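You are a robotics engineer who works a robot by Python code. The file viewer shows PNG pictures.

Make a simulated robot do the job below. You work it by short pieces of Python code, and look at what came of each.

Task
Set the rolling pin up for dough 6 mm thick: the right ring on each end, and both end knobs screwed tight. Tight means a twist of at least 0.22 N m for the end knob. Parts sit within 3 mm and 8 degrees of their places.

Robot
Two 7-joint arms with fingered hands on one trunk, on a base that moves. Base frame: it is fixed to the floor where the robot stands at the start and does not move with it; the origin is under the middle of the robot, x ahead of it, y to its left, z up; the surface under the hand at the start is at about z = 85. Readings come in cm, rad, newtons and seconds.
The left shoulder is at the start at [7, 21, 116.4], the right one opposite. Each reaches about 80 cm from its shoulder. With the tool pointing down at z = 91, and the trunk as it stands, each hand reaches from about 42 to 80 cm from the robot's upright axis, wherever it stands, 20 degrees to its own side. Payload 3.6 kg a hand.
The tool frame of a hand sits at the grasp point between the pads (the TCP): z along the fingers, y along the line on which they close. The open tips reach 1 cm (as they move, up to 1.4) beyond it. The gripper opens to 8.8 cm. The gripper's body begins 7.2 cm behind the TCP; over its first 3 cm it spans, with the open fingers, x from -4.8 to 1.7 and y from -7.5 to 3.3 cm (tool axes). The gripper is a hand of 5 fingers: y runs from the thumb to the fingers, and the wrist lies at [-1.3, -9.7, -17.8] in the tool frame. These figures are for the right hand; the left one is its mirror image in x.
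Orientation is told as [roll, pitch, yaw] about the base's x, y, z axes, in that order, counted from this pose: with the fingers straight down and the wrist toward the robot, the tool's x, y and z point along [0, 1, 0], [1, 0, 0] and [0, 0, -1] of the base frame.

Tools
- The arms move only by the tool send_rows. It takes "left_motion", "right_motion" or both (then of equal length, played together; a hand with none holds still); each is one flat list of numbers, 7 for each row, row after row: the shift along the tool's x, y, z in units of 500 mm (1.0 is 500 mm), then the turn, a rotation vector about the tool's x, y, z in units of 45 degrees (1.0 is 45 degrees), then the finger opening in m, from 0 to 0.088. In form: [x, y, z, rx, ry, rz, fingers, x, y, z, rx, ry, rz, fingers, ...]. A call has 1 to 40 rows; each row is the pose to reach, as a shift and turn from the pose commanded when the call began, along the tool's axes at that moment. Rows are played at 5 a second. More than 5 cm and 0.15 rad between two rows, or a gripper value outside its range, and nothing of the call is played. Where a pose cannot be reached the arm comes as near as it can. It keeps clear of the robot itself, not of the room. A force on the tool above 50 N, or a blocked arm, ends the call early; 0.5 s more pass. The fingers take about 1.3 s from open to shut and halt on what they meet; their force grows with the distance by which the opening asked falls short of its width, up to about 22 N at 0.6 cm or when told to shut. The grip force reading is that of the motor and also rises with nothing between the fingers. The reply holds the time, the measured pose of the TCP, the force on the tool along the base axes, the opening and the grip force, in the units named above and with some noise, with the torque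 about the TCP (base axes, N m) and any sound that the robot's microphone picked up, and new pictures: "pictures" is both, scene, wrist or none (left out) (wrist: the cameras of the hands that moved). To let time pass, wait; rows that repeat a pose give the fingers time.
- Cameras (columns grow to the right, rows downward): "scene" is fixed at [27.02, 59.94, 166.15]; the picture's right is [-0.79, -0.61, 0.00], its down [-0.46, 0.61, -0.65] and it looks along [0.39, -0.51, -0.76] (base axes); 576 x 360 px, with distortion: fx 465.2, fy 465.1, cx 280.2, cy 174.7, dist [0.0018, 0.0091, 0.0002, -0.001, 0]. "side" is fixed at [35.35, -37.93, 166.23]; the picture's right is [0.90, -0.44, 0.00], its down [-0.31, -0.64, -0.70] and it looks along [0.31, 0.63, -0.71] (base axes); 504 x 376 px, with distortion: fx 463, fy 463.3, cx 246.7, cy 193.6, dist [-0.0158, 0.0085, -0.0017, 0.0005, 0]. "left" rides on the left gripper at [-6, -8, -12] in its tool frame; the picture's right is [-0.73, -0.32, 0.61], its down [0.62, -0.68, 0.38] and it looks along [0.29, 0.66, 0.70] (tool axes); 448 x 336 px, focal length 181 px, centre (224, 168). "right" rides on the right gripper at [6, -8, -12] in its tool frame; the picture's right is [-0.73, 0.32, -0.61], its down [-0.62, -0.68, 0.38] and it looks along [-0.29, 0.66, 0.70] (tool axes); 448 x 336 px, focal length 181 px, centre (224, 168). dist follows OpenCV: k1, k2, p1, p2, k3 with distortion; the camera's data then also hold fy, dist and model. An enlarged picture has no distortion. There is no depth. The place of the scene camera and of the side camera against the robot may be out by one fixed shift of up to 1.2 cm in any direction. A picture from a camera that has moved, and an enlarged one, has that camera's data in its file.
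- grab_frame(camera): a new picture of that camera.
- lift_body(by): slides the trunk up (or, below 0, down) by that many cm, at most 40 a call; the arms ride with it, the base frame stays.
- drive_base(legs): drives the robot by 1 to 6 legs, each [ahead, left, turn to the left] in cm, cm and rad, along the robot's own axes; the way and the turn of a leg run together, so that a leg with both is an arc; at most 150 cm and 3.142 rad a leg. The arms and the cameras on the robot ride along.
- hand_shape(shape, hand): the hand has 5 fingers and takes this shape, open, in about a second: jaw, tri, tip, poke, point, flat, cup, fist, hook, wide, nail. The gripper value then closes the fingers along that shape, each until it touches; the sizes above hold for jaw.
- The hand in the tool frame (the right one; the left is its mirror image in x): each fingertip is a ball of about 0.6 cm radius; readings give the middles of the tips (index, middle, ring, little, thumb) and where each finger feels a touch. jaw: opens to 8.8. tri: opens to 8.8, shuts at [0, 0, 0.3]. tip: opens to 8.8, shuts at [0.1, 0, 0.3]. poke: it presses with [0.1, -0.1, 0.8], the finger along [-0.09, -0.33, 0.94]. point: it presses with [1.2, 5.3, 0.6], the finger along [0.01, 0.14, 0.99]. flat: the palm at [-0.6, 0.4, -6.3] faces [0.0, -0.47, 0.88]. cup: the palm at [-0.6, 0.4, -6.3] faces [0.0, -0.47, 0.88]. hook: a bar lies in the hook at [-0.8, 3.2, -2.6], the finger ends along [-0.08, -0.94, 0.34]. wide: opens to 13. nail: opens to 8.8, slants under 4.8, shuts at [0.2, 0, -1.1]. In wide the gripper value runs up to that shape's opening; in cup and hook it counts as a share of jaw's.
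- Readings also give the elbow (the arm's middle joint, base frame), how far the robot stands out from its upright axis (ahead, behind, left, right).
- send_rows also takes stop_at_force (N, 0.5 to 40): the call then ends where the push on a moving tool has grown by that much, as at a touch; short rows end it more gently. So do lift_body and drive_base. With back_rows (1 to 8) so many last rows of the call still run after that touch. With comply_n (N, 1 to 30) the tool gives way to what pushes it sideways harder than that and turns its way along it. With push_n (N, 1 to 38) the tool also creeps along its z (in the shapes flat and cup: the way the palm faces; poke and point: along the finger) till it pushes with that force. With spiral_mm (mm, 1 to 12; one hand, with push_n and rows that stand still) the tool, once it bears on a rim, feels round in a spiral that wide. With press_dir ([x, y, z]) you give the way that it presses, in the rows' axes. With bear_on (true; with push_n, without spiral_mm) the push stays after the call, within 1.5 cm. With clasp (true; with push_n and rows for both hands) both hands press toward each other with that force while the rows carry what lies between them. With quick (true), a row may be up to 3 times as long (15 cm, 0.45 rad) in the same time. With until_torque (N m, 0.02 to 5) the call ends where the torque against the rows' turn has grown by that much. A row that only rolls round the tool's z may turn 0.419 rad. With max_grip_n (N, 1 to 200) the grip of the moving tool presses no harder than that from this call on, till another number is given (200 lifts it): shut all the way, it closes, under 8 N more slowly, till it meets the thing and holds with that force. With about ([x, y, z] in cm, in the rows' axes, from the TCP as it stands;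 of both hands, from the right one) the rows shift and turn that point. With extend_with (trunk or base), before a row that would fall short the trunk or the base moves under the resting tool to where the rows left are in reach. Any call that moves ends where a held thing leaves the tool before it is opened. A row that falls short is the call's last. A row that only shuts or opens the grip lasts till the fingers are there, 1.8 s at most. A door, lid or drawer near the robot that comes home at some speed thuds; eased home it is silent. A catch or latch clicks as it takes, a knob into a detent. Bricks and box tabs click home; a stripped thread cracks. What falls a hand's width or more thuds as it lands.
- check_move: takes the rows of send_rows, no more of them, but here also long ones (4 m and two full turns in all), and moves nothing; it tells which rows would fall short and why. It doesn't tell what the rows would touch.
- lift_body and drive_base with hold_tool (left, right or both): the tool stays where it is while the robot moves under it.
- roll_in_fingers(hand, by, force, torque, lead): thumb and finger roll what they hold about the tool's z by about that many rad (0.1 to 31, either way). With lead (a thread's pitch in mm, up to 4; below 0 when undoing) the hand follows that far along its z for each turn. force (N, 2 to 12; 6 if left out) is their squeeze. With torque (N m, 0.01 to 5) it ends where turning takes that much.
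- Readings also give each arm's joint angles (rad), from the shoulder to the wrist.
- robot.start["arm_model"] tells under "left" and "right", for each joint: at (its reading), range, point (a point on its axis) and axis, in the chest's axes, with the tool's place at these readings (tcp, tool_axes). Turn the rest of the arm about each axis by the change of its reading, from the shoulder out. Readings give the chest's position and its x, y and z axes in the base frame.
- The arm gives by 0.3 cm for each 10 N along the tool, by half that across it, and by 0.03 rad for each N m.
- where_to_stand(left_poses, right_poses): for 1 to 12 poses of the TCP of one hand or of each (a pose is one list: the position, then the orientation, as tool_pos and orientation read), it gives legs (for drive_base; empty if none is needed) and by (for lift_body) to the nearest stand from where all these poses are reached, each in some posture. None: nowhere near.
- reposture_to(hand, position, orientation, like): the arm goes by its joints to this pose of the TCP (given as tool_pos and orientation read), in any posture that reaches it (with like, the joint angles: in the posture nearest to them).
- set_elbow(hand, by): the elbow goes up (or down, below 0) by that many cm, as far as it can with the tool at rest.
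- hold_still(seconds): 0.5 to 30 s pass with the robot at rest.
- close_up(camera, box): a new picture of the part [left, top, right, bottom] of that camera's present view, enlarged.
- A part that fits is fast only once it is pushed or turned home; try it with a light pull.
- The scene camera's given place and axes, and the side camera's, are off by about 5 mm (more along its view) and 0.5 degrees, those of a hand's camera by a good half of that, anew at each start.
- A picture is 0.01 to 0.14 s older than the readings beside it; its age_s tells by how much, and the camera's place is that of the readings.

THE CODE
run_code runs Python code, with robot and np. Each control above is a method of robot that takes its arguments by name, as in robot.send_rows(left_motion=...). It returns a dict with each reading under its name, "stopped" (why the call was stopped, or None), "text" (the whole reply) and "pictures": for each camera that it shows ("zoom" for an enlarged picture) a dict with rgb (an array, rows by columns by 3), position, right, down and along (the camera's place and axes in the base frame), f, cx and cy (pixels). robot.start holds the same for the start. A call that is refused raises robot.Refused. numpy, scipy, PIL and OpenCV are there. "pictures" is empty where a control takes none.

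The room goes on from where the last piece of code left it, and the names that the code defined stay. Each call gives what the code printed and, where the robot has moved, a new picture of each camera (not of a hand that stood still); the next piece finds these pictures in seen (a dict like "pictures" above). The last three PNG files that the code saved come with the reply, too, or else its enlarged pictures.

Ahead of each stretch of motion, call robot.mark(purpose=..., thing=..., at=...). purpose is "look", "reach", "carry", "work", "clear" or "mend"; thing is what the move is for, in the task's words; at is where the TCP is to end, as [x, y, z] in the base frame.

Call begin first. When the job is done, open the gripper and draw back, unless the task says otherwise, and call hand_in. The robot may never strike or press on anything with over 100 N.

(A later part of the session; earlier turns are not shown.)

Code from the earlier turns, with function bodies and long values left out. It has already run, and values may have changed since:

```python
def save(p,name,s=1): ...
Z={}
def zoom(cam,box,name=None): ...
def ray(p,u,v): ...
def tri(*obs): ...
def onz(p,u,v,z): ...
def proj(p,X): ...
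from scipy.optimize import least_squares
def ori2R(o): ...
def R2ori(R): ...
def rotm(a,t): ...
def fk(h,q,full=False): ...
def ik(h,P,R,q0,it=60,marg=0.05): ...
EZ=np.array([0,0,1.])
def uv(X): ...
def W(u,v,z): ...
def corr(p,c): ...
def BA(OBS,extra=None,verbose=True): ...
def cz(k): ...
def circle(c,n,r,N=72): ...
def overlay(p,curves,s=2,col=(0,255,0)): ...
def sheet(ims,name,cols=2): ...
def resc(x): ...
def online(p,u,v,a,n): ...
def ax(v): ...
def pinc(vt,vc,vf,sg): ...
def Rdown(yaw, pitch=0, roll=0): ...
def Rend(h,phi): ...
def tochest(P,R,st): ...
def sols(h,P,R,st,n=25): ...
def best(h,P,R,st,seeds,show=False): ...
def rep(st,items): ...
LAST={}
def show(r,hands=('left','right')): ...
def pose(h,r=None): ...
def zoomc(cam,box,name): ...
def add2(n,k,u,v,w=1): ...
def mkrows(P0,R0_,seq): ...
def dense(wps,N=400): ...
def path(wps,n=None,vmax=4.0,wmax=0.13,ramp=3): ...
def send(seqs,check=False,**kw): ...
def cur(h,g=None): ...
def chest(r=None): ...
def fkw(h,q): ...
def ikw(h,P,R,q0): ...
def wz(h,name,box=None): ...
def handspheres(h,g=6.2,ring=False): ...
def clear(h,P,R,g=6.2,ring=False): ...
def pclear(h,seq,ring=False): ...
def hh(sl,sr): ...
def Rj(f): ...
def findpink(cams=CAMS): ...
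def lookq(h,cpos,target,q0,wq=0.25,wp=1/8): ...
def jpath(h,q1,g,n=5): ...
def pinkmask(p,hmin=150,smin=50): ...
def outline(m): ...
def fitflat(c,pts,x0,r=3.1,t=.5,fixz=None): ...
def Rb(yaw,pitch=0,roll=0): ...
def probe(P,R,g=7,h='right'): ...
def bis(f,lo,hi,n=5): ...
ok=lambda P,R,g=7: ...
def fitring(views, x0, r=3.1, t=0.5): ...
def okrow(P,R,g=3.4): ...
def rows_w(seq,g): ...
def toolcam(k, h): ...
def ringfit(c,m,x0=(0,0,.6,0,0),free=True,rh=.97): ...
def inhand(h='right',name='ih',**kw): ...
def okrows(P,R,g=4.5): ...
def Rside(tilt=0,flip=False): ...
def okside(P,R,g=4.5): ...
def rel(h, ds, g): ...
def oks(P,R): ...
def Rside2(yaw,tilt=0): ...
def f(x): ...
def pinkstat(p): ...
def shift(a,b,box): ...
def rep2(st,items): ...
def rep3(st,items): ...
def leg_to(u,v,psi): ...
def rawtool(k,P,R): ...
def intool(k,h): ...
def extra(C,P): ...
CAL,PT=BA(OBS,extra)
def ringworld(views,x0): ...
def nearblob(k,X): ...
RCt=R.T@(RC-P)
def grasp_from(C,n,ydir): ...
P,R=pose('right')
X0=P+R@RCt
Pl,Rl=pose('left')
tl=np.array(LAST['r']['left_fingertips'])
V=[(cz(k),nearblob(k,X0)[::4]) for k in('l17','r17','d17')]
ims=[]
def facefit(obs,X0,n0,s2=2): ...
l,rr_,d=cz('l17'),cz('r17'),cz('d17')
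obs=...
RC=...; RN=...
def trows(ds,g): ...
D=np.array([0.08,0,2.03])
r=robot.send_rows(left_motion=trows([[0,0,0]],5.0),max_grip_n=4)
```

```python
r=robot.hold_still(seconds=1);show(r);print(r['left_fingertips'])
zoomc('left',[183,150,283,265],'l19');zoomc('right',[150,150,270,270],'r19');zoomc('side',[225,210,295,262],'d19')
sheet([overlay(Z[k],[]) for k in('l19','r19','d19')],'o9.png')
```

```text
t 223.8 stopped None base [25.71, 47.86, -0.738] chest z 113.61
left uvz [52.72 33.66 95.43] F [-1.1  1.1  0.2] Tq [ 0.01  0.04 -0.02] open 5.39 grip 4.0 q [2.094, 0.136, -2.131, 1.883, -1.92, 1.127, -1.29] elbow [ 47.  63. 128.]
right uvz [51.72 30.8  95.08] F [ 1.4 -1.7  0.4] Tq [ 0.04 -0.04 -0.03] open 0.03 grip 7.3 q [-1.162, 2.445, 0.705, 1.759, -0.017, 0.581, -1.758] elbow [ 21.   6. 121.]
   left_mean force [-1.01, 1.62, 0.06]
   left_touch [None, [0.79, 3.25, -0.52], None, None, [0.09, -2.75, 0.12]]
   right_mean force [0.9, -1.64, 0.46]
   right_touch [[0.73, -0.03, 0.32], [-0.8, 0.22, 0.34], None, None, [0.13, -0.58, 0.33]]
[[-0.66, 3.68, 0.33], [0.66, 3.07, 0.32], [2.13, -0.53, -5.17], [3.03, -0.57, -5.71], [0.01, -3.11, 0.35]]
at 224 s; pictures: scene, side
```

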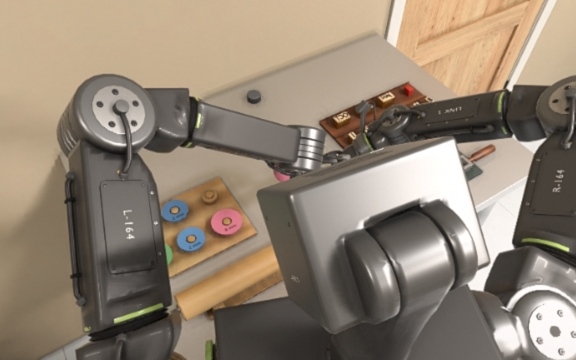

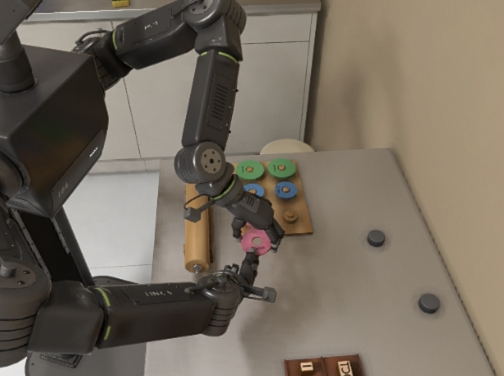

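View /workdir/runs/start0/o9.png

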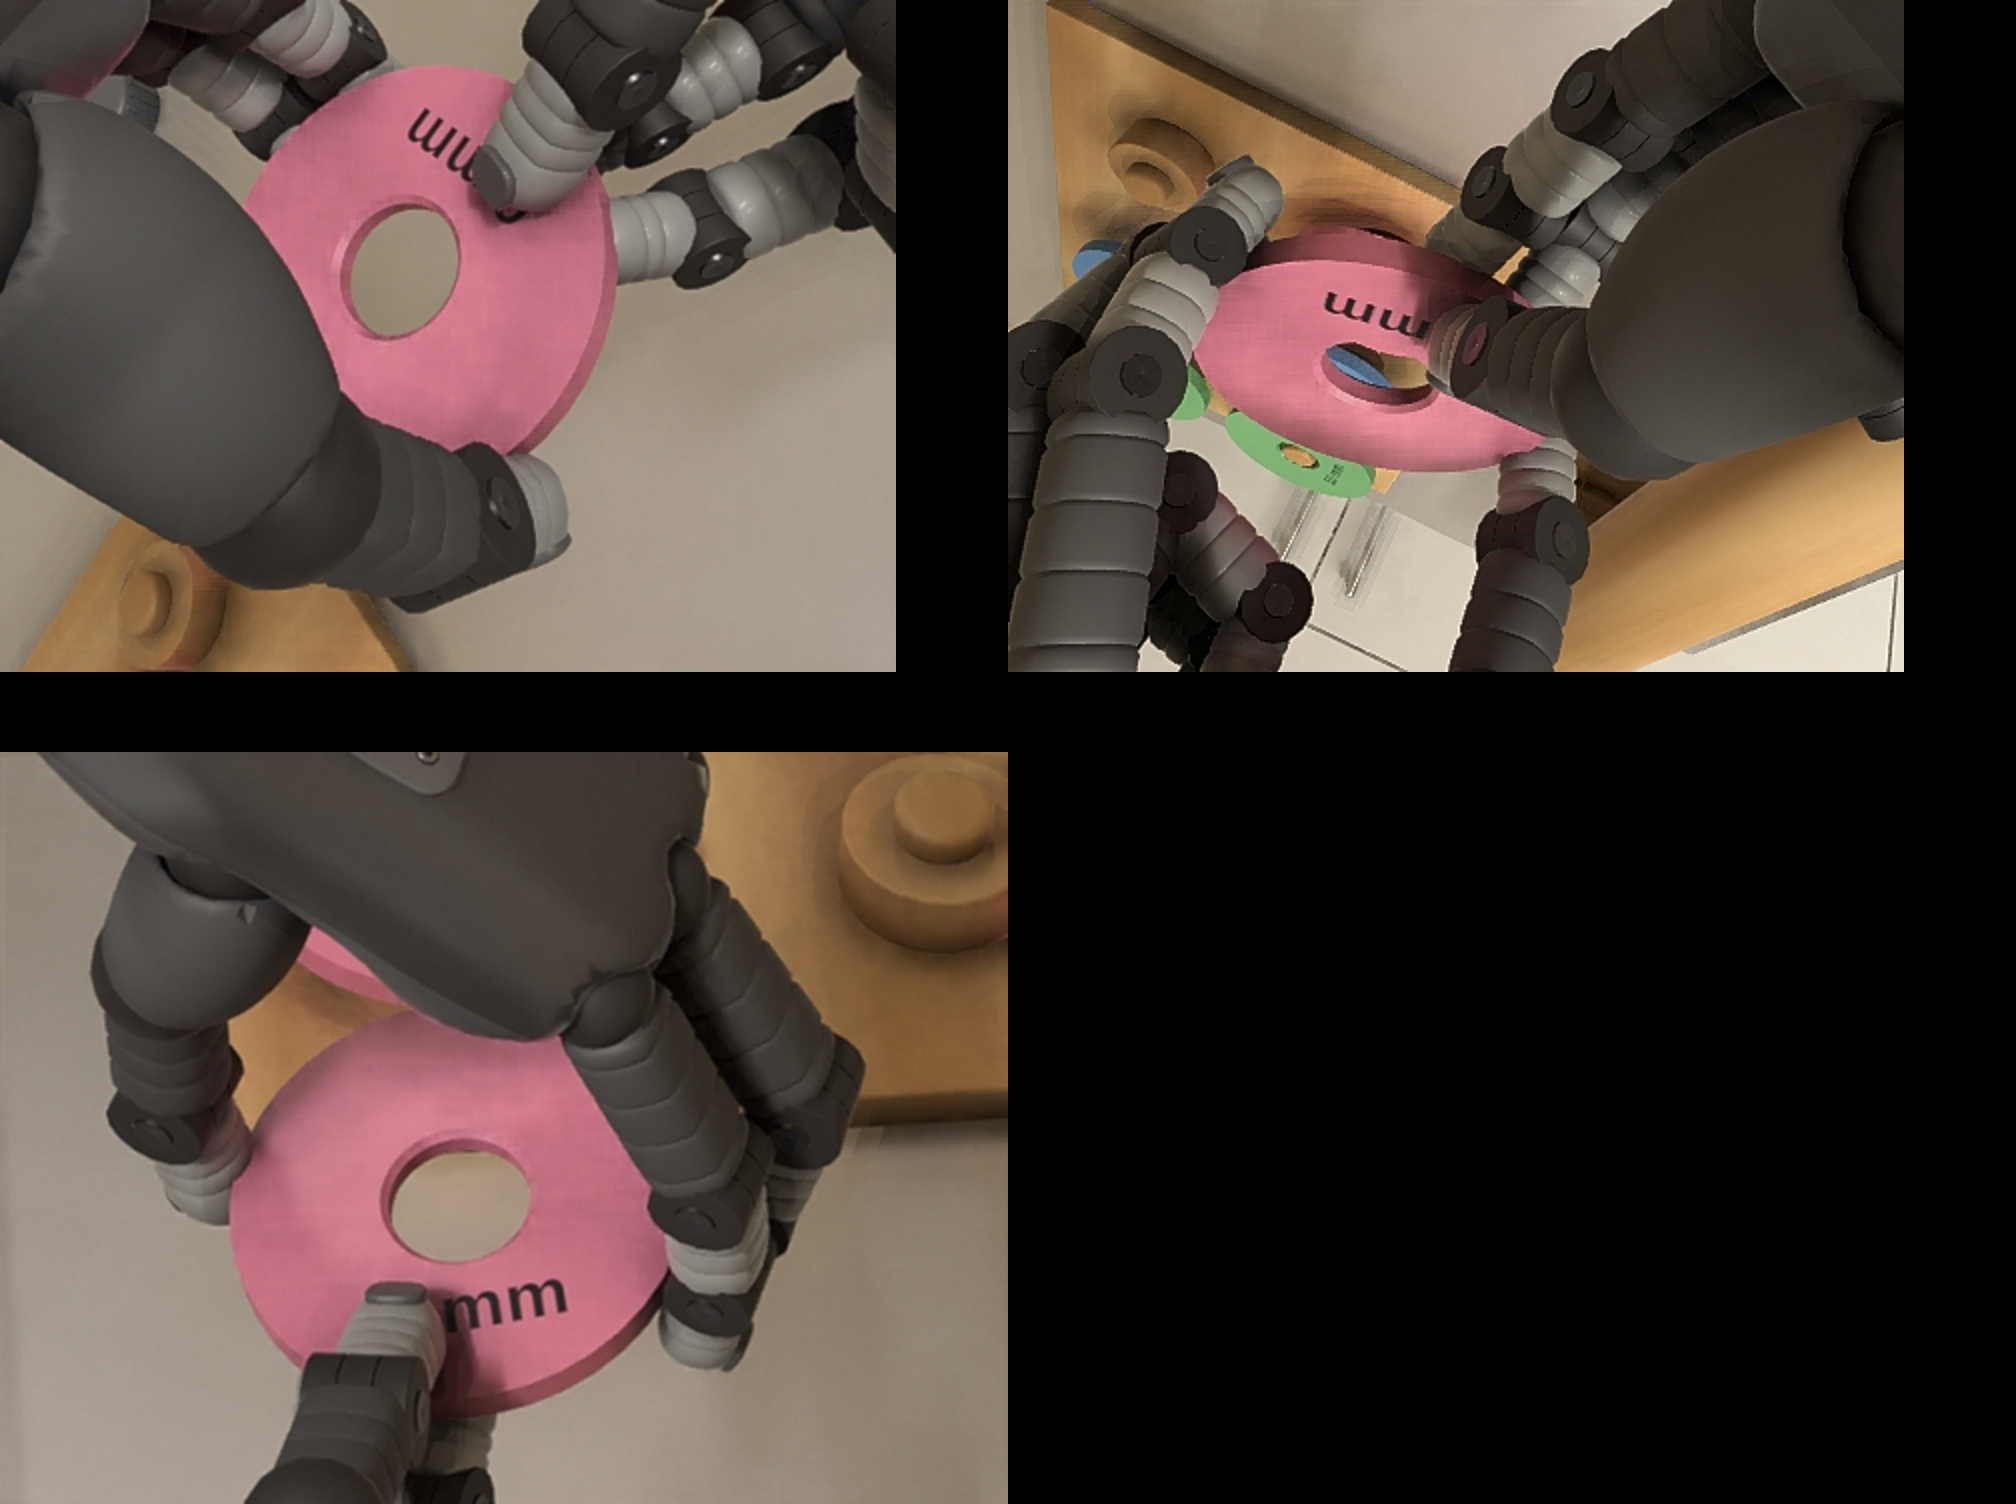

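```python
P,R=pose('right');Pl,Rl=pose('left')
l,rr_,d=cz('l19'),cz('r19'),cz('d19')
obs=[(l,3.1,[(440,65),(370,83),(300,130),(245,200),(610,215),(601,290),(565,380),(505,452)]),(l,1.03,[(412,196),(335,275),(385,342),(462,255),(358,217)]),
(rr_,3.1,[(230,275),(310,259),(390,266),(187,345),(235,412),(320,458),(410,471),(500,458)]),(rr_,1.03,[(311,357),(350,340),(345,395),(400,410)]),
(d,3.1,[(410,260),(310,310),(231,440),(262,555),(480,641),(580,612),(650,545)]),(d,1.03,[(460,377),(378,448),(452,512),(531,440)])]
for o in(obs[:2],obs[2:4],obs[4:],obs[:4],obs):
    Ct,RN=facefit(o,Pl+[0,0,.25],EZ.copy());RC=Ct-.25*RN;print('in right',R.T@(RC-P),R.T@RN,'in left',Rl.T@(RC-Pl),Rl.T@RN)
```

```text
rms 0.034
in right [ 0.185 -0.757  2.908] [-0.066 -0.98  -0.185] in left [-0.106  0.287 -0.402] [-0.131 -0.038 -0.991]
rms 0.069
in right [ 0.018 -0.31   3.411] [-0.118 -0.975 -0.188] in left [0.373 0.109 0.066] [-0.133 -0.091 -0.987]
rms 0.031
in right [-0.066  0.78   3.768] [-0.054 -0.987 -0.149] in left [ 0.671 -0.005  1.172] [-0.094 -0.026 -0.995]
rms 0.087
in right [ 0.275 -0.571  2.98 ] [-0.118 -0.981 -0.157] in left [-0.044  0.372 -0.21 ] [-0.102 -0.09  -0.991]
rms 0.093
in right [ 0.25  -0.572  2.881] [-0.123 -0.979 -0.161] in left [-0.144  0.346 -0.218] [-0.106 -0.095 -0.99 ]
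at 224 s; pictures: none, as the robot has not moved
```

```python
r=robot.send_rows(left_motion=trows([[0,0,0],[0,0,-.15],[0,0,-.25]],7.1));show(r);print(r['left_fingertips'])
zoomc('left',[183,150,283,265],'l20');zoomc('right',[135,165,255,255],'r20');zoomc('side',[225,210,295,262],'d20')
Pl,Rl=pose('left');tl=np.array(r['left_fingertips'])
sheet([overlay(cz(k),[circle(Pl+Rl@t,Pl+Rl@t-cz(k)['position'],rr,40) for t,rr in zip(tl[[0,1,4]],(.6,.6,.7))]) for k in('l20','r20','d20')],'o10.png')
```

```text
t 225.5 stopped None base [25.71, 47.86, -0.738] chest z 113.61
left uvz [52.81 33.56 95.66] F [ 0.1  0.4 -0.1] Tq [ 0.01  0.   -0.02] open 7.18 grip 0.1 q [2.098, 0.138, -2.128, 1.881, -1.915, 1.129, -1.295] elbow [ 47.  63. 128.]
right uvz [51.7  30.84 95.07] F [-0.5  0.   0.5] Tq [0.01 0.01 0.03] open 0.03 grip 7.0 q [-1.162, 2.447, 0.703, 1.759, -0.019, 0.581, -1.758] elbow [ 21.   6. 121.]
   right_touch [[0.85, 0.11, 0.35], [-0.74, 0.06, 0.33], None, None, [0.08, -0.56, 0.32]]
   left joints allow a turn about the tool's z of [1.047, -1.047]
[[-0.73, 4.19, 0.47], [0.7, 4.1, 0.27], [2.01, -0.59, -4.65], [3.02, -0.73, -5.22], [-0.03, -4.1, 0.26]]
at 226 s; pictures: scene, right, left, side
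```

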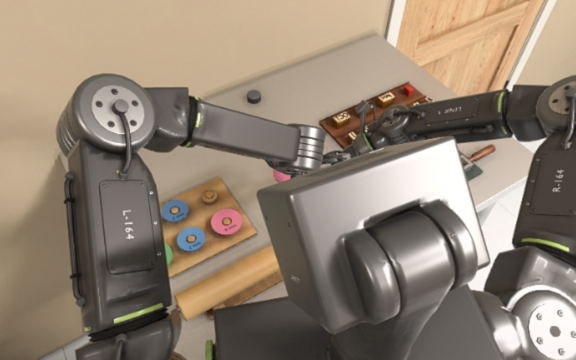

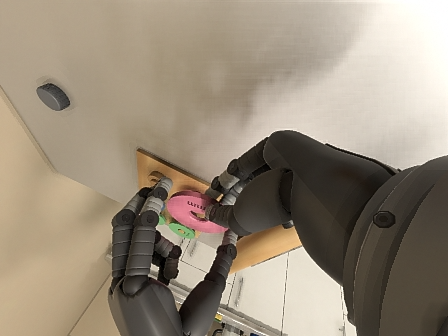

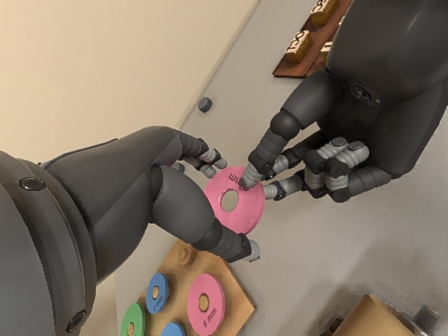

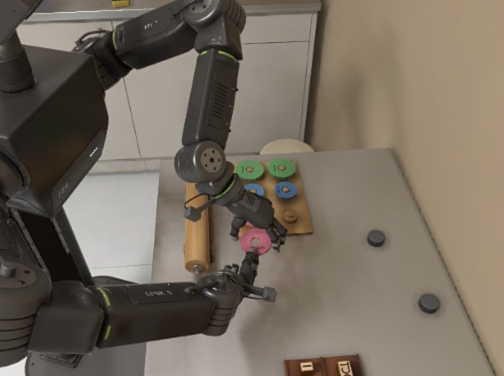

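View /workdir/runs/start0/o10.png

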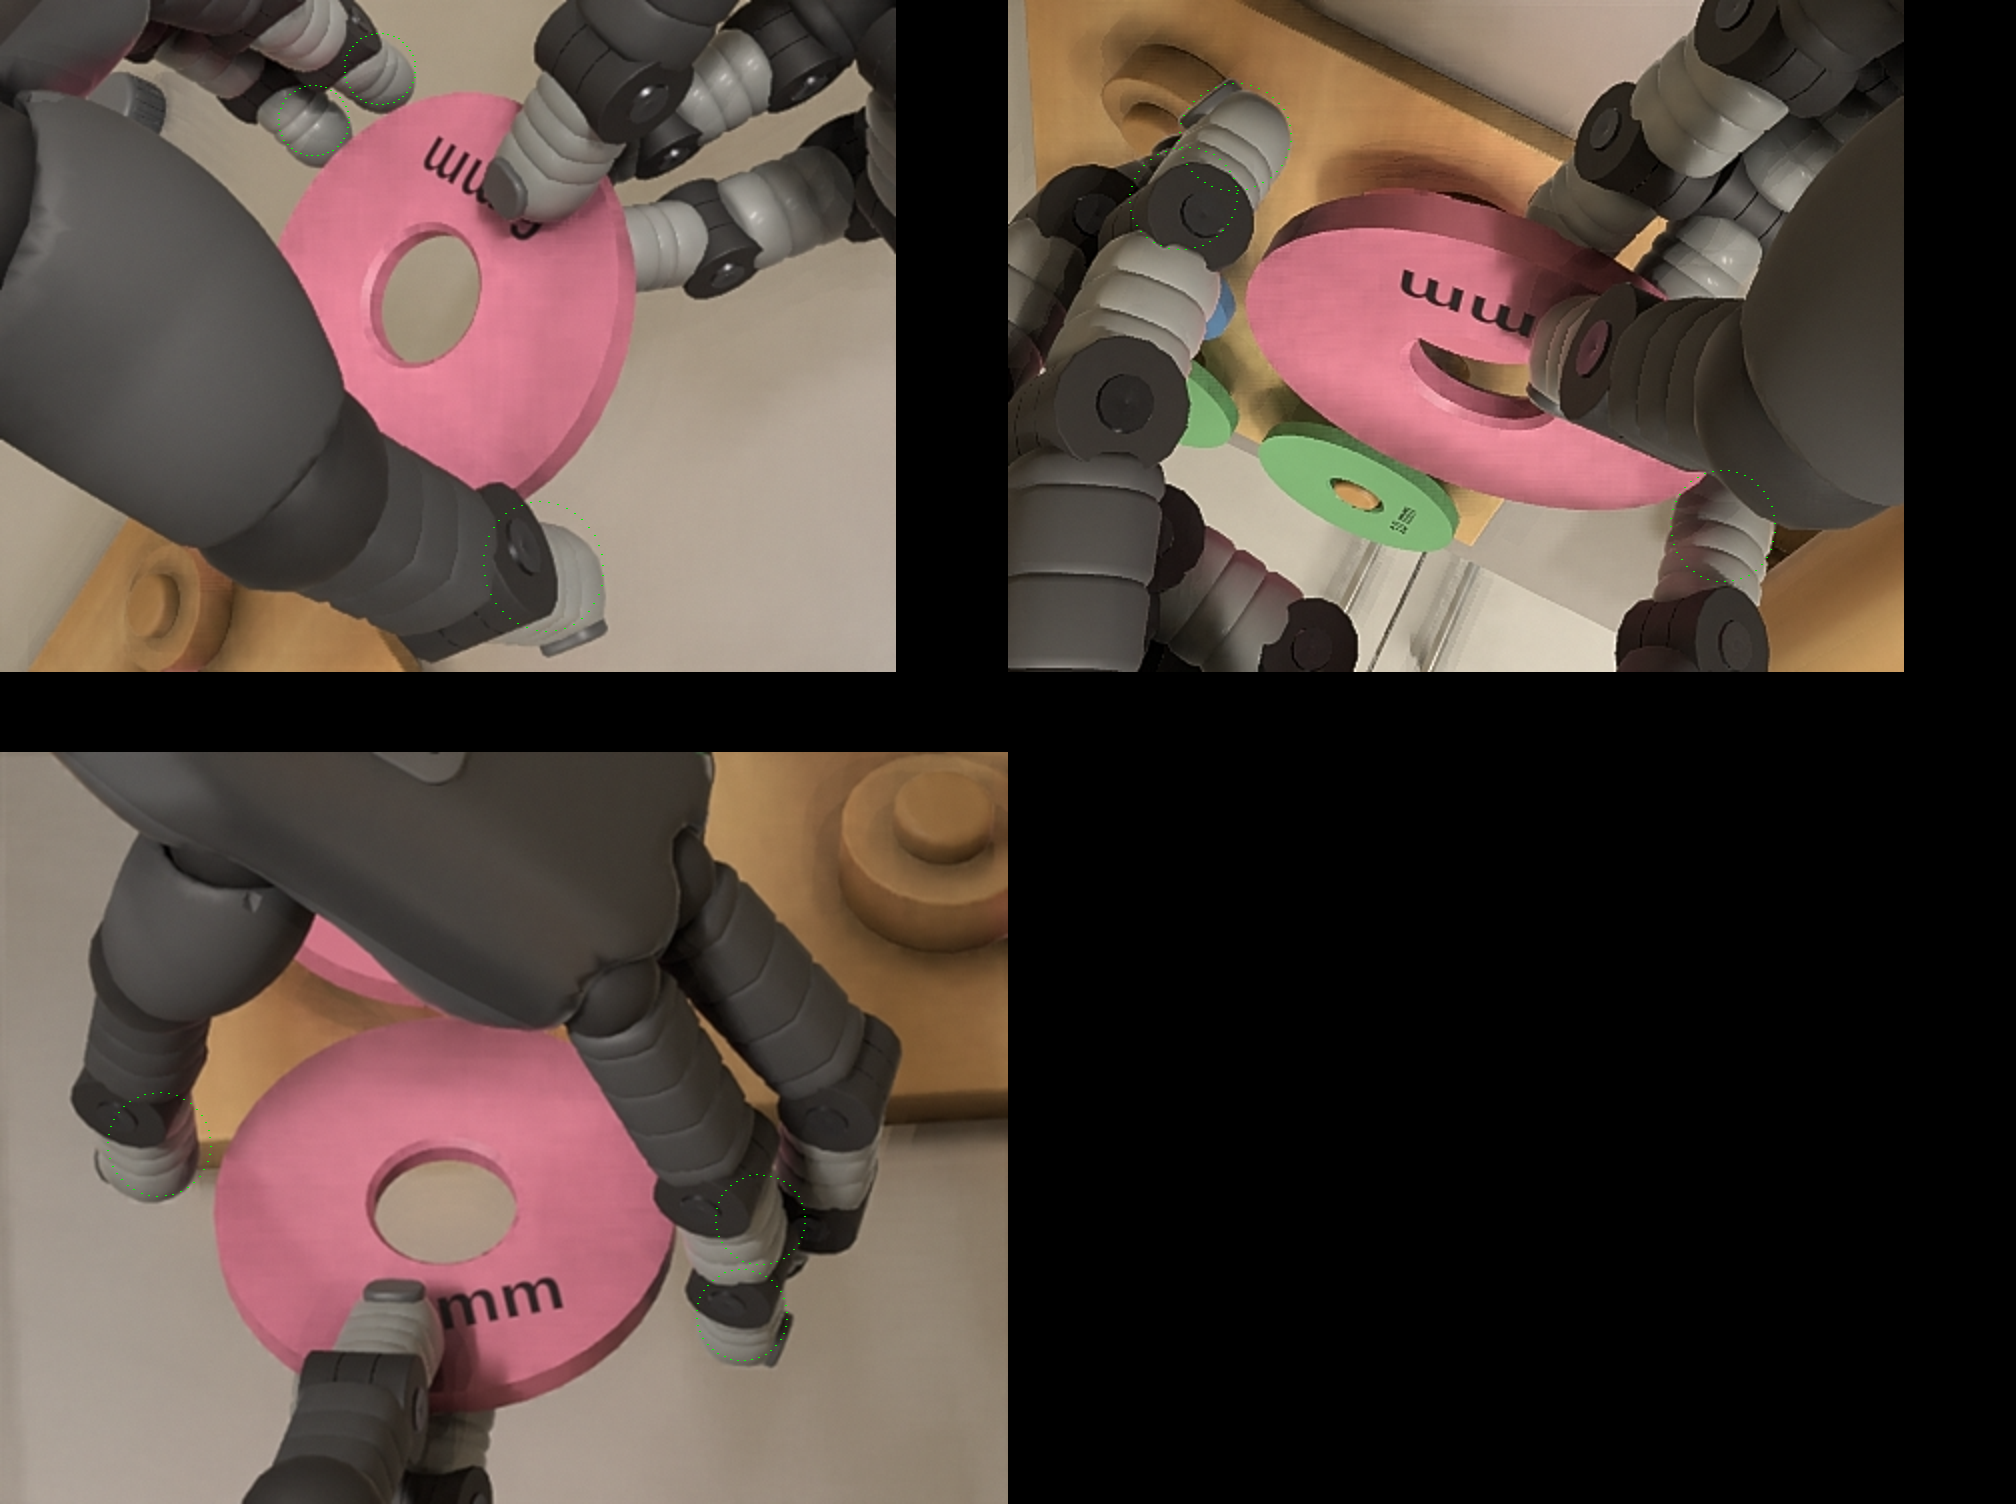

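```python
P,R=pose('right');Pl,Rl=pose('left')
l,rr_,d=cz('l20'),cz('r20'),cz('d20')
def off(pts,o): return [(u-o[0],v-o[1]) for u,v in pts]
def mk(ol,or_,od): return [(l,3.1,off([(460,92),(390,110),(330,162),(280,242),(623,235),(612,320),(580,405),(518,485)],ol)),(l,1.03,off([(437,222),(363,305),(408,368),(482,280),(385,243)],ol)),
(rr_,3.1,off([(239,290),(262,247),(350,228),(450,245),(265,365),(350,440),(470,492),(590,510),(670,490)],or_)),(rr_,1.03,off([(401,355),(425,338),(440,403),(510,430)],or_)),
(d,3.1,off([(420,266),(300,312),(216,450),(255,570),(480,640),(590,601),(672,470)],od)),(d,1.03,off([(443,386),(365,452),(443,513),(518,450)],od))]
for ob in(mk((0,0),(0,0),(0,0)),mk((1,9),(3,3),(-5,5))):
  for o in(ob[:2],ob[:4],ob[:2]+ob[4:],ob):
    Ct,RN=facefit(o,Pl+[0,0,.25],EZ.copy());RC=Ct-.25*RN;print('in right',R.T@(RC-P),'in left',Rl.T@(RC-Pl),Rl.T@RN)
```

```text
rms 0.034
in right [-0.095 -0.381  2.883] in left [-0.062 -0.185  0.206] [-0.003  0.013 -1.   ]
rms 0.069
in right [-0.025 -0.282  2.968] in left [ 0.017 -0.117  0.312] [-0.011 -0.027 -1.   ]
rms 0.053
in right [ 0.054 -0.171  2.92 ] in left [-0.036 -0.041  0.422] [-0.024 -0.012 -1.   ]
rms 0.093
in right [ 0.009 -0.258  2.901] in left [-0.05  -0.085  0.333] [-0.03  -0.021 -0.999]
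rms 0.034
in right [-0.014 -0.447  2.807] in left [-0.135 -0.101  0.139] [-0.     0.006 -1.   ]
rms 0.065
in right [ 0.068 -0.323  2.887] in left [-0.061 -0.023  0.269] [-0.003 -0.03  -1.   ]
rms 0.033
in right [ 0.096 -0.302  2.865] in left [-0.084  0.004  0.289] [-0.016 -0.008 -1.   ]
rms 0.063
in right [ 0.08  -0.314  2.868] in left [-0.081 -0.011  0.277] [-0.011 -0.028 -1.   ]
at 226 s; pictures: none, as the robot has not moved
```

```python
r=robot.send_rows(left_motion=trows([[-.06,0,-.07]],7.1)+trows([[-.06,0,-.07]],5.0),max_grip_n=5);show(r);print(r['left_fingertips'])
zoomc('left',[183,150,283,265],'l21');zoomc('right',[135,165,255,255],'r21')
sheet([overlay(cz(k),[]) for k in('l21','r21')],'o11.png')
```

```text
t 227.0 stopped None base [25.71, 47.86, -0.738] chest z 113.61
left uvz [52.77 33.49 95.77] F [-1.2  0.8  0.2] Tq [-0.01 -0.01  0.03] open 5.75 grip 4.7 q [2.1, 0.136, -2.126, 1.88, -1.909, 1.131, -1.299] elbow [ 47.  63. 128.]
right uvz [51.7  30.82 95.07] F [ 0.2 -0.5 -0.4] Tq [0.01 0.   0.  ] open 0.03 grip 7.0 q [-1.162, 2.445, 0.703, 1.759, -0.017, 0.581, -1.758] elbow [ 21.   6. 121.]
   left_touch [[-0.48, 3.05, 0.41], [0.7, 3.05, 0.25], None, None, [0.12, -3.07, 0.26]]
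   right_touch [[0.86, -0.05, 0.31], [-0.75, 0.08, 0.3], None, None, [0.11, -0.54, 0.28]]
   left joints allow a turn about the tool's z of [1.047, -1.047]
[[-0.66, 3.48, 0.38], [0.73, 3.36, 0.25], [2.12, -0.61, -5.19], [3.0, -0.64, -5.68], [-0.01, -3.39, 0.3]]
at 227 s; pictures: scene, left, side, o11.png
```

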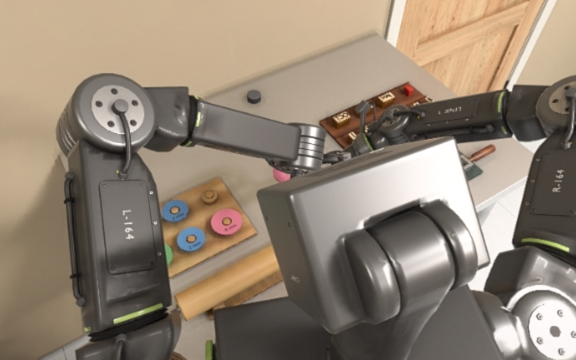

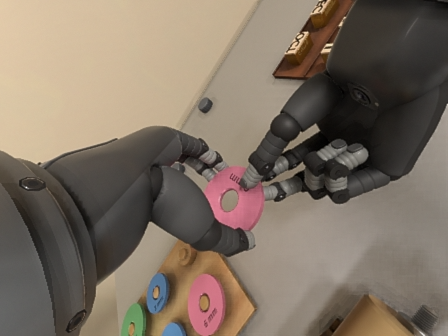

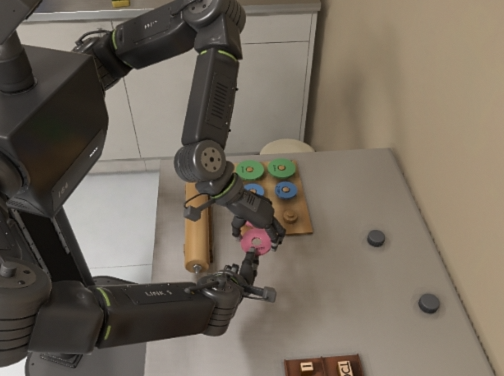

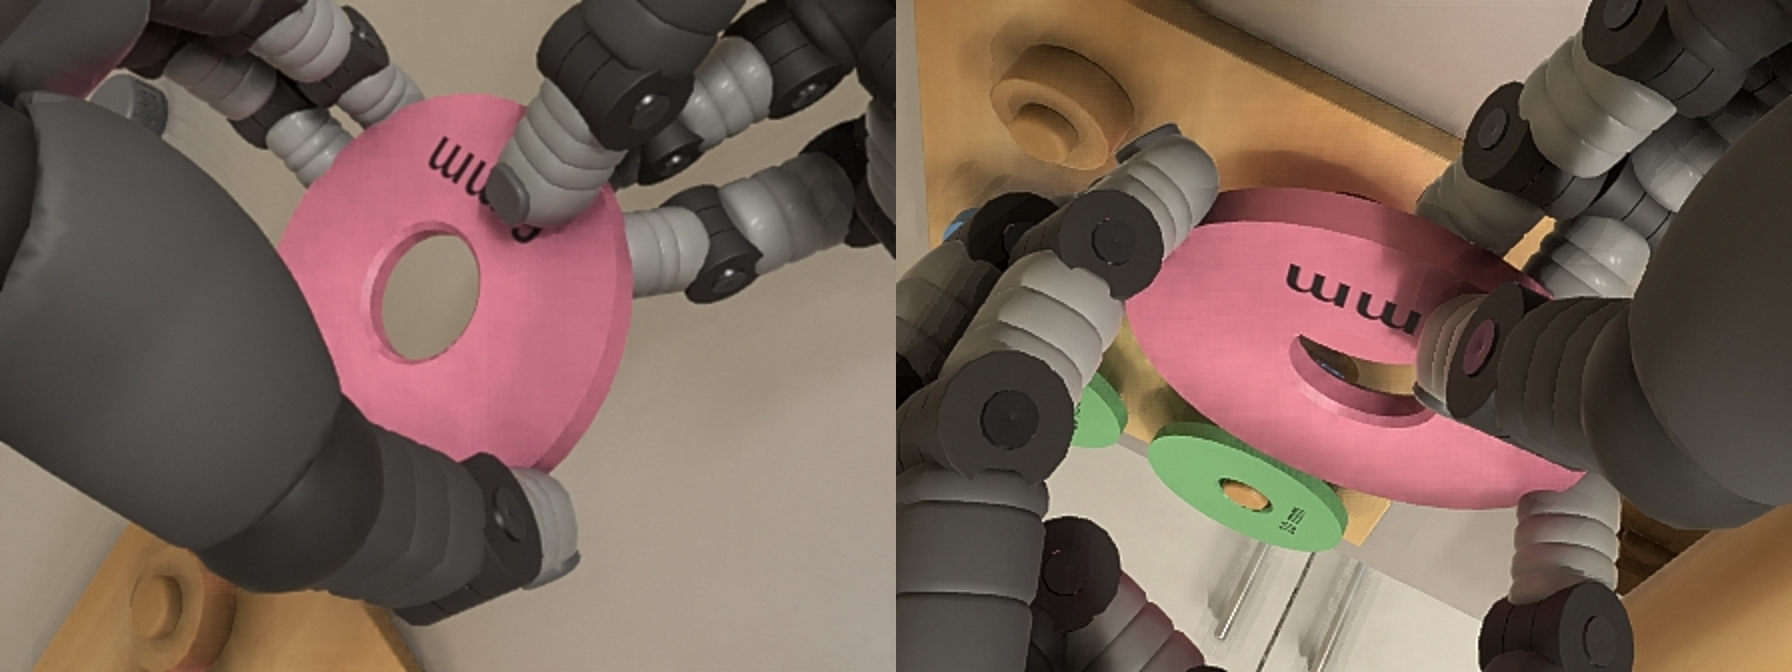

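```python
r=robot.send_rows(right_motion=trows([[0,0,0]],1.5));show(r)
zoomc('left',[183,150,283,265],'l22')
r=robot.hold_still(seconds=4);show(r,['left'])
zoomc('left',[183,150,283,265],'l23')
for a,b in(('l21','l22'),('l22','l23')): print(a,b,'hole',shift(Z[a],Z[b],(178,105,238,190)),'edge',shift(Z[a],Z[b],(270,170,320,240)),'finger',shift(Z[a],Z[b],(125,40,165,80)))
sheet([overlay(cz(k),[]) for k in('l22','l23')],'o12.png')
```

```text
t 228.7 stopped None base [25.71, 47.86, -0.738] chest z 113.61
left uvz [52.78 33.48 95.77] F [-0.2 -0.2 -0.2] Tq [-0.01  0.03  0.01] open 5.71 grip 4.4 q [2.1, 0.136, -2.126, 1.88, -1.909, 1.131, -1.299] elbow [ 47.  63. 128.]
right uvz [51.7  30.83 95.07] F [-0.6 -0.1 -0.8] Tq [0.   0.   0.02] open 1.23 grip 0.1 q [-1.162, 2.445, 0.703, 1.759, -0.019, 0.581, -1.758] elbow [ 21.   6. 121.]
   left_mean force [-0.14, 0.16, 0.05]
   left_touch [[-0.54, 3.09, 0.23], [0.63, 2.95, 0.2], None, None, [0.08, -2.99, 0.25]]
   right_mean force [0.1, -0.29, 0.12]
   right joints allow a turn about the tool's z of [0.175, -0.349]
t 232.7 stopped None base [25.71, 47.86, -0.738] chest z 113.61
left uvz [52.78 33.48 95.77] F [-0.9  0.4  0.4] Tq [-0.   -0.02  0.02] open 5.71 grip 4.9 q [2.1, 0.136, -2.126, 1.88, -1.909, 1.131, -1.299] elbow [ 47.  63. 128.]
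   left_mean force [0.02, -0.07, 0.06]
   left_touch [[-0.67, 3.12, 0.36], [0.69, 2.99, 0.25], None, None, [0.08, -3.01, 0.25]]
   right_mean force [-0.03, 0.11, -0.06]
l21 l22 hole (array([-1.25,  0.25]), 0.82) edge (array([-1.75,  1.25]), 0.98) finger (array([-1.  , -0.75]), 1.0)
l22 l23 hole (array([ 0.75, -0.5 ]), 0.99) edge (array([ 1.25, -1.  ]), 0.99) finger (array([0., 0.]), 1.0)
at 233 s; pictures: scene, right, side, o12.png
```

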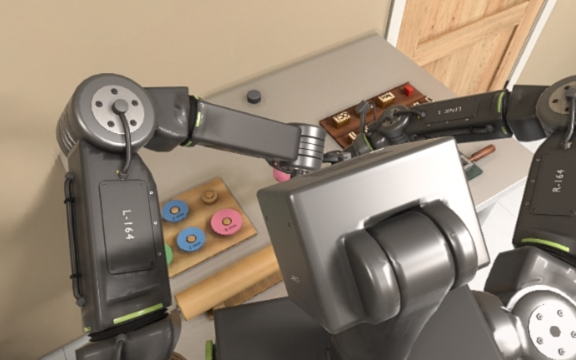

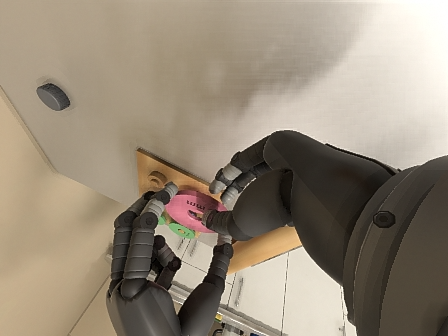

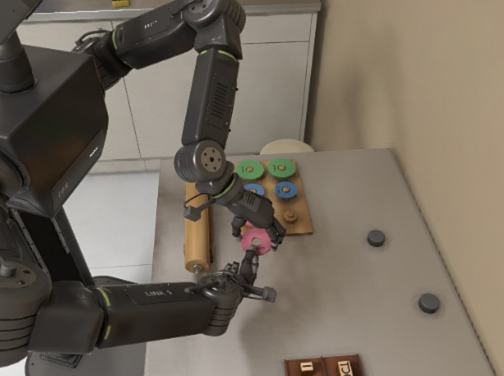

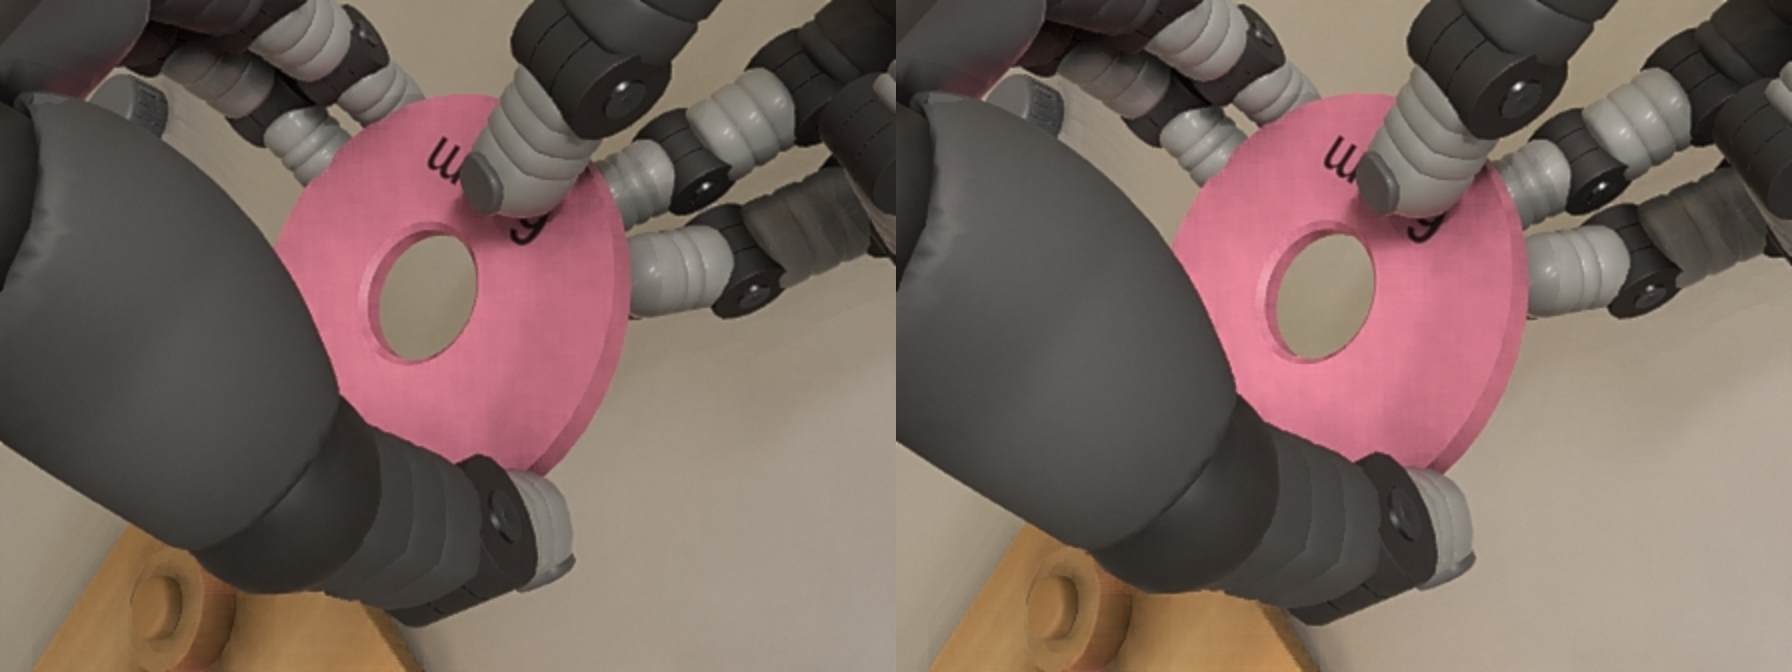

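```python
AL,AR=PT['sL'],PT['sR'];NP=(AL-AR)/np.linalg.norm(AL-AR);print(uv(NP))
def RendN(h,phi):
    f=np.radians(phi);z=NP if h=='right' else -NP
    fw=np.cross(NP,EZ);fw/=np.linalg.norm(fw);up=np.cross(fw,NP)
    y=-up*np.cos(f)-fw*np.sin(f);return np.stack([np.cross(y,z),y,z],1)
RE=RendN('left',55);PRE=AL+NP*7.5+[0,0,.8]
q0=np.array(LAST['r']['left_joint angles']);q1,e=ikw('left',PRE,RE,[0.9,1.7,-1.6,2.0,-0.4,1.2,-1.15]);print(q1,e)
for f in np.linspace(0,1,7):
    P_,R_=fkw('left',q0+(q1-q0)*f);print(uv(P_),'z',uv(R_[:,2]),'y',uv(R_[:,1]))
Pl,Rl=pose('left');zr=pose('right')[1][:,2]
Rq=lambda f:fkw('left',q0+(q1-q0)*f)[1]
wl=[(Pl,Rl,5),(Pl+zr*3.5,Rl,5),(W(51,45,98),Rq(.17),5),(W(46,57,99),Rq(.45),5),(W(42,69,96),Rq(.78),5),(PRE,RE,5)]
sl=path(wl,wmax=.14);print(len(sl));pclear('left',sl,True);hh(sl,[cur('right')]*len(sl))
print(send({'left':sl},check=True)['text'])
```

```text
[ 0.006  1.    -0.   ]
[ 0.883  1.787 -1.617  1.979 -0.409  1.294 -1.181] 4.910044898725709e-05
[52.463 33.612 95.894] z [ 0.052  0.04  -0.998] y [ 0.935 -0.353  0.034]
[50.908 40.296 90.77 ] z [-0.386 -0.061 -0.921] y [ 0.923 -0.029 -0.385]
[48.041 46.748 87.236] z [-0.683 -0.262 -0.682] y [ 0.639  0.239 -0.731]
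[45.059 52.96  85.62 ] z [-0.764 -0.519 -0.383] y [ 0.193  0.384 -0.903]
[42.804 59.177 85.69 ] z [-0.631 -0.764 -0.133] y [-0.269  0.377 -0.886]
[41.539 65.669 87.132] z [-0.347 -0.938 -0.001] y [-0.626  0.233 -0.744]
[41.137 72.41  89.887] z [-0.006 -1.     0.   ] y [-0.819  0.005 -0.574]
26
left table [ 9.7  9.7 10.2 10.5 10.7 10.8 10.6 10.5 10.4 10.4 10.3 10.2 10.1  9.9  9.6  9.3  8.8  8.1  7.5  6.9  6.4  5.7  4.5  3.1  2.3  1.9]
left board [9.8 8.8 8.2 8.3 8.3 8.3 8.2 8.1 8.  7.9 7.9 7.8 7.9 8.  7.7 7.5 7.5 7.7 8.4 8.9 8.6 8.1 7.7 7.3 7.3 7.3]
left pin [7.4 8.1 7.6 7.7 8.  8.4 8.7 8.9 8.9 8.4 7.7 6.7 5.7 4.9 4.1 3.4 2.8 3.2 4.2 4.7 5.5 6.2 7.1 7.9 8.2 8.3]
left stamps [18.6 20.5 23.6 25.6 27.1 28.5 29.9 31.5 33.1 34.9 36.8 38.8 40.7 42.6 44.5 46.4 48.2 49.9 51.5 52.9 54.1 55.2 56.1 56.8 57.3 57.4]
hand-hand [ 2.9  4.6  6.5  8.1  9.5 10.9 12.4 14.1 15.9 17.9 20.  22.1 24.  25.7 27.5 29.3 31.  32.6 34.1 35.5 36.6 37.6 38.5 39.3 39.9 40.1]
left hand would fall short: row 17, 18, 19, 20, 21, 22, 23, 24, 25, 26 (row 17: joint 3, 6 at its end (1 is at the shoulder); short by 1.1 cm and 0.07 rad; another posture of the arm reaches the last pose; with extend_with the robot looks for a place from which the rows are in reach)
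left fingertips at the last pose, as now bent (base frame): [[62.2, 53.3, 87.3], [61.4, 53.6, 88.6], [65.7, 58.1, 91.8], [65.4, 58.6, 92.7], [67.1, 51.4, 91.8]]
at 233 s; pictures: scene, side
```

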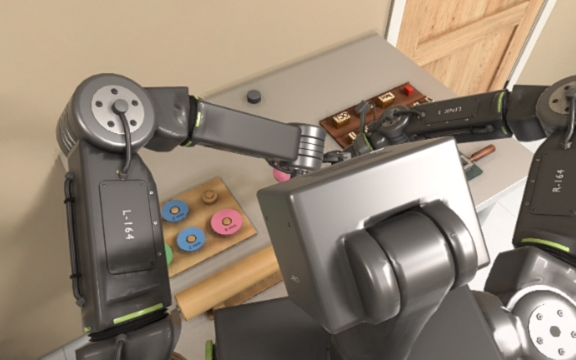

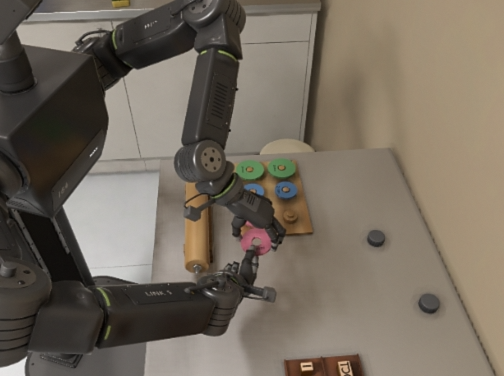

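```python
def carryL(dz,var):
    D=np.array([0,0,-dz])
    if var==0: mid=[(W(51,45,98)+D*.5,Rq(.17)),(W(46,57,99)+D,Rq(.45)),(W(42,69,96)+D,Rq(.78))]
    if var==1: mid=[(W(49,45,97)+D*.5,Rq(.15)),(W(44,58,98)+D,Rq(.4)),(W(40,70,95)+D,Rq(.72))]
    if var==2: mid=[(W(47,44,98)+D*.5,Rq(.25)),(W(41,55,99)+D,Rq(.6)),(W(39,67,96)+D,Rq(.88))]
    return path([(Pl,Rl,5),(Pl+zr*3.5,Rl,5)]+[(p,r_,5) for p,r_ in mid]+[(PRE+D,RE,5)],wmax=.14)
for dz in(0,5,9):
    for var in(0,1,2):
        if dz==0 and var==0: continue
        s=carryL(dz,var);print(dz,var,len(s),send({'left':s},check=True)['text'].split('\n')[0][:170])
```

```text
0 1 26 left hand would fall short: row 16, 17, 18, 19, 20, 21, 22, 23, 24, 25, 26 (row 16: joint 3, 6 at its end (1 is at the shoulder); short by 2.1 cm and 0.14 rad; another po
0 2 26 every row is in reach
5 0 26 left hand would fall short: row 19, 20, 21, 22, 23 (row 19: joint 3, 6 at its end (1 is at the shoulder); short by 0.9 cm and 0.07 rad; another posture of the arm reaches
5 1 26 left hand would fall short: row 17, 18, 19, 20, 21, 22, 23 (row 17: joint 3, 6 at its end (1 is at the shoulder); short by 0.8 cm and 0.052 rad; another posture of the ar
5 2 26 every row is in reach
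9 0 26 every row is in reach
9 1 26 every row is in reach
9 2 26 every row is in reach
at 233 s; pictures: scene, side
```

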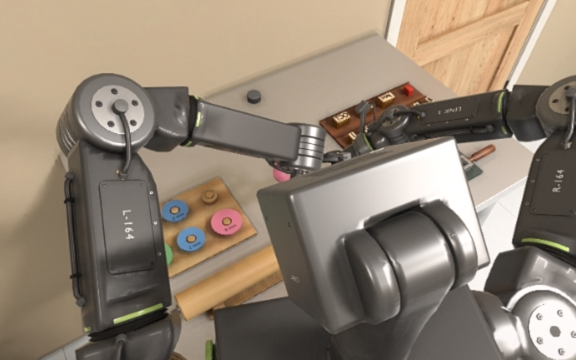

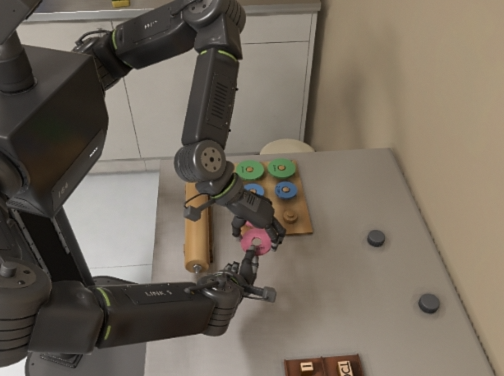

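```python
sl=carryL(0,2);cs=[clear('left',P_,R_,6.2,True) for P_,R_,g in sl];print({k:round(min(c[k] for c in cs),1) for k in cs[0]})
t=send({'left':sl+[(AL+NP*2,RE,5),(AL-NP*1.2,RE,5)]},check=True)['text'];print(t.split('\n')[0])
if t.startswith('every') and min(c['pin'] for c in cs)>2:
    robot.mark(purpose='carry',thing='6 mm ring',at=list(map(float,np.round(AL-NP*1.15,1))))
    r=send({'left':sl})
    zoomc('left',[183,150,283,265],'l24');zoomc('left',[215,150,325,265],'l24b');zoomc('scene',[120,275,215,345],'s24')
    print('hole',shift(Z['l23'],Z['l24'],(178,105,238,190)))
    sheet([overlay(cz(k),[AL[None],circle(AL-NP*1.25,NP,.9),circle(AL-NP*1.7,NP,2.3,120)]) for k in('l24','l24b','s24')],'o13.png')
```

```text
{'table': np.float64(1.9), 'board': np.float64(7.3), 'pin': np.float64(2.1), 'stamps': np.float64(18.6)}
every row is in reach
t 239.1 stopped None base [25.71, 47.86, -0.738] chest z 114.18
left uvz [41.21 72.48 89.9 ] F [ 0.2 -0.5  0.4] Tq [-0.    0.01  0.03] open 5.58 grip 5.8 q [1.478, 1.827, -2.107, 1.981, -0.538, 1.353, -1.052] elbow [ 27. 101. 113.]
   left_touch [[-0.6, 3.09, 0.32], [0.65, 3.03, 0.27], None, None, [0.03, -2.91, 0.27]]
   left joints allow a turn about the tool's z of [1.92, -0.175]
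hole (array([-7.25, -8.  ]), 0.1)
at 239 s; pictures: scene, right, left, side
```

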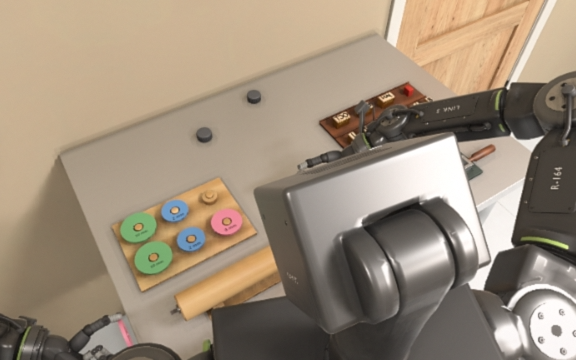

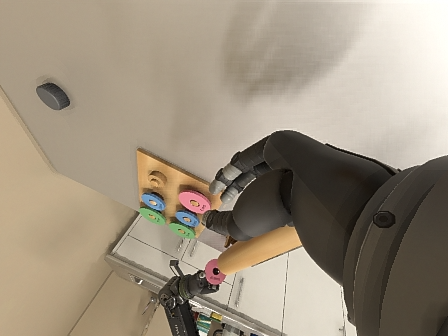

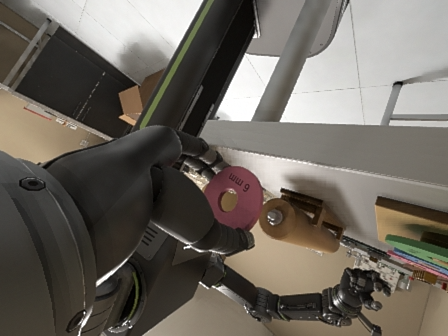

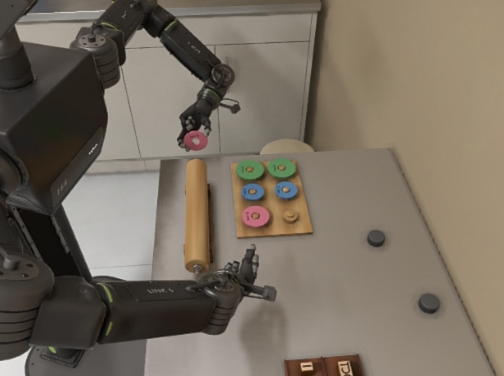

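```python
zoomc('side',[165,120,235,180],'d24');zoomc('left',[250,190,310,240],'l24c')
Pl,Rl=pose('left');Cr=Pl+Rl@[-.08,0,.32]
cv=[AL[None],circle(AL-NP*1.25,NP,.9),circle(AL-NP*1.7,NP,2.3,120),circle(Cr+NP*.25,NP,3.1,120),circle(Cr-NP*.25,NP,3.1,120),circle(Cr+NP*.25,NP,1.03)]
sheet([overlay(cz(k),cv) for k in('l24','l24c','s24','d24')],'o13.png')
```

```text
at 239 s; pictures: none, as the robot has not moved
```

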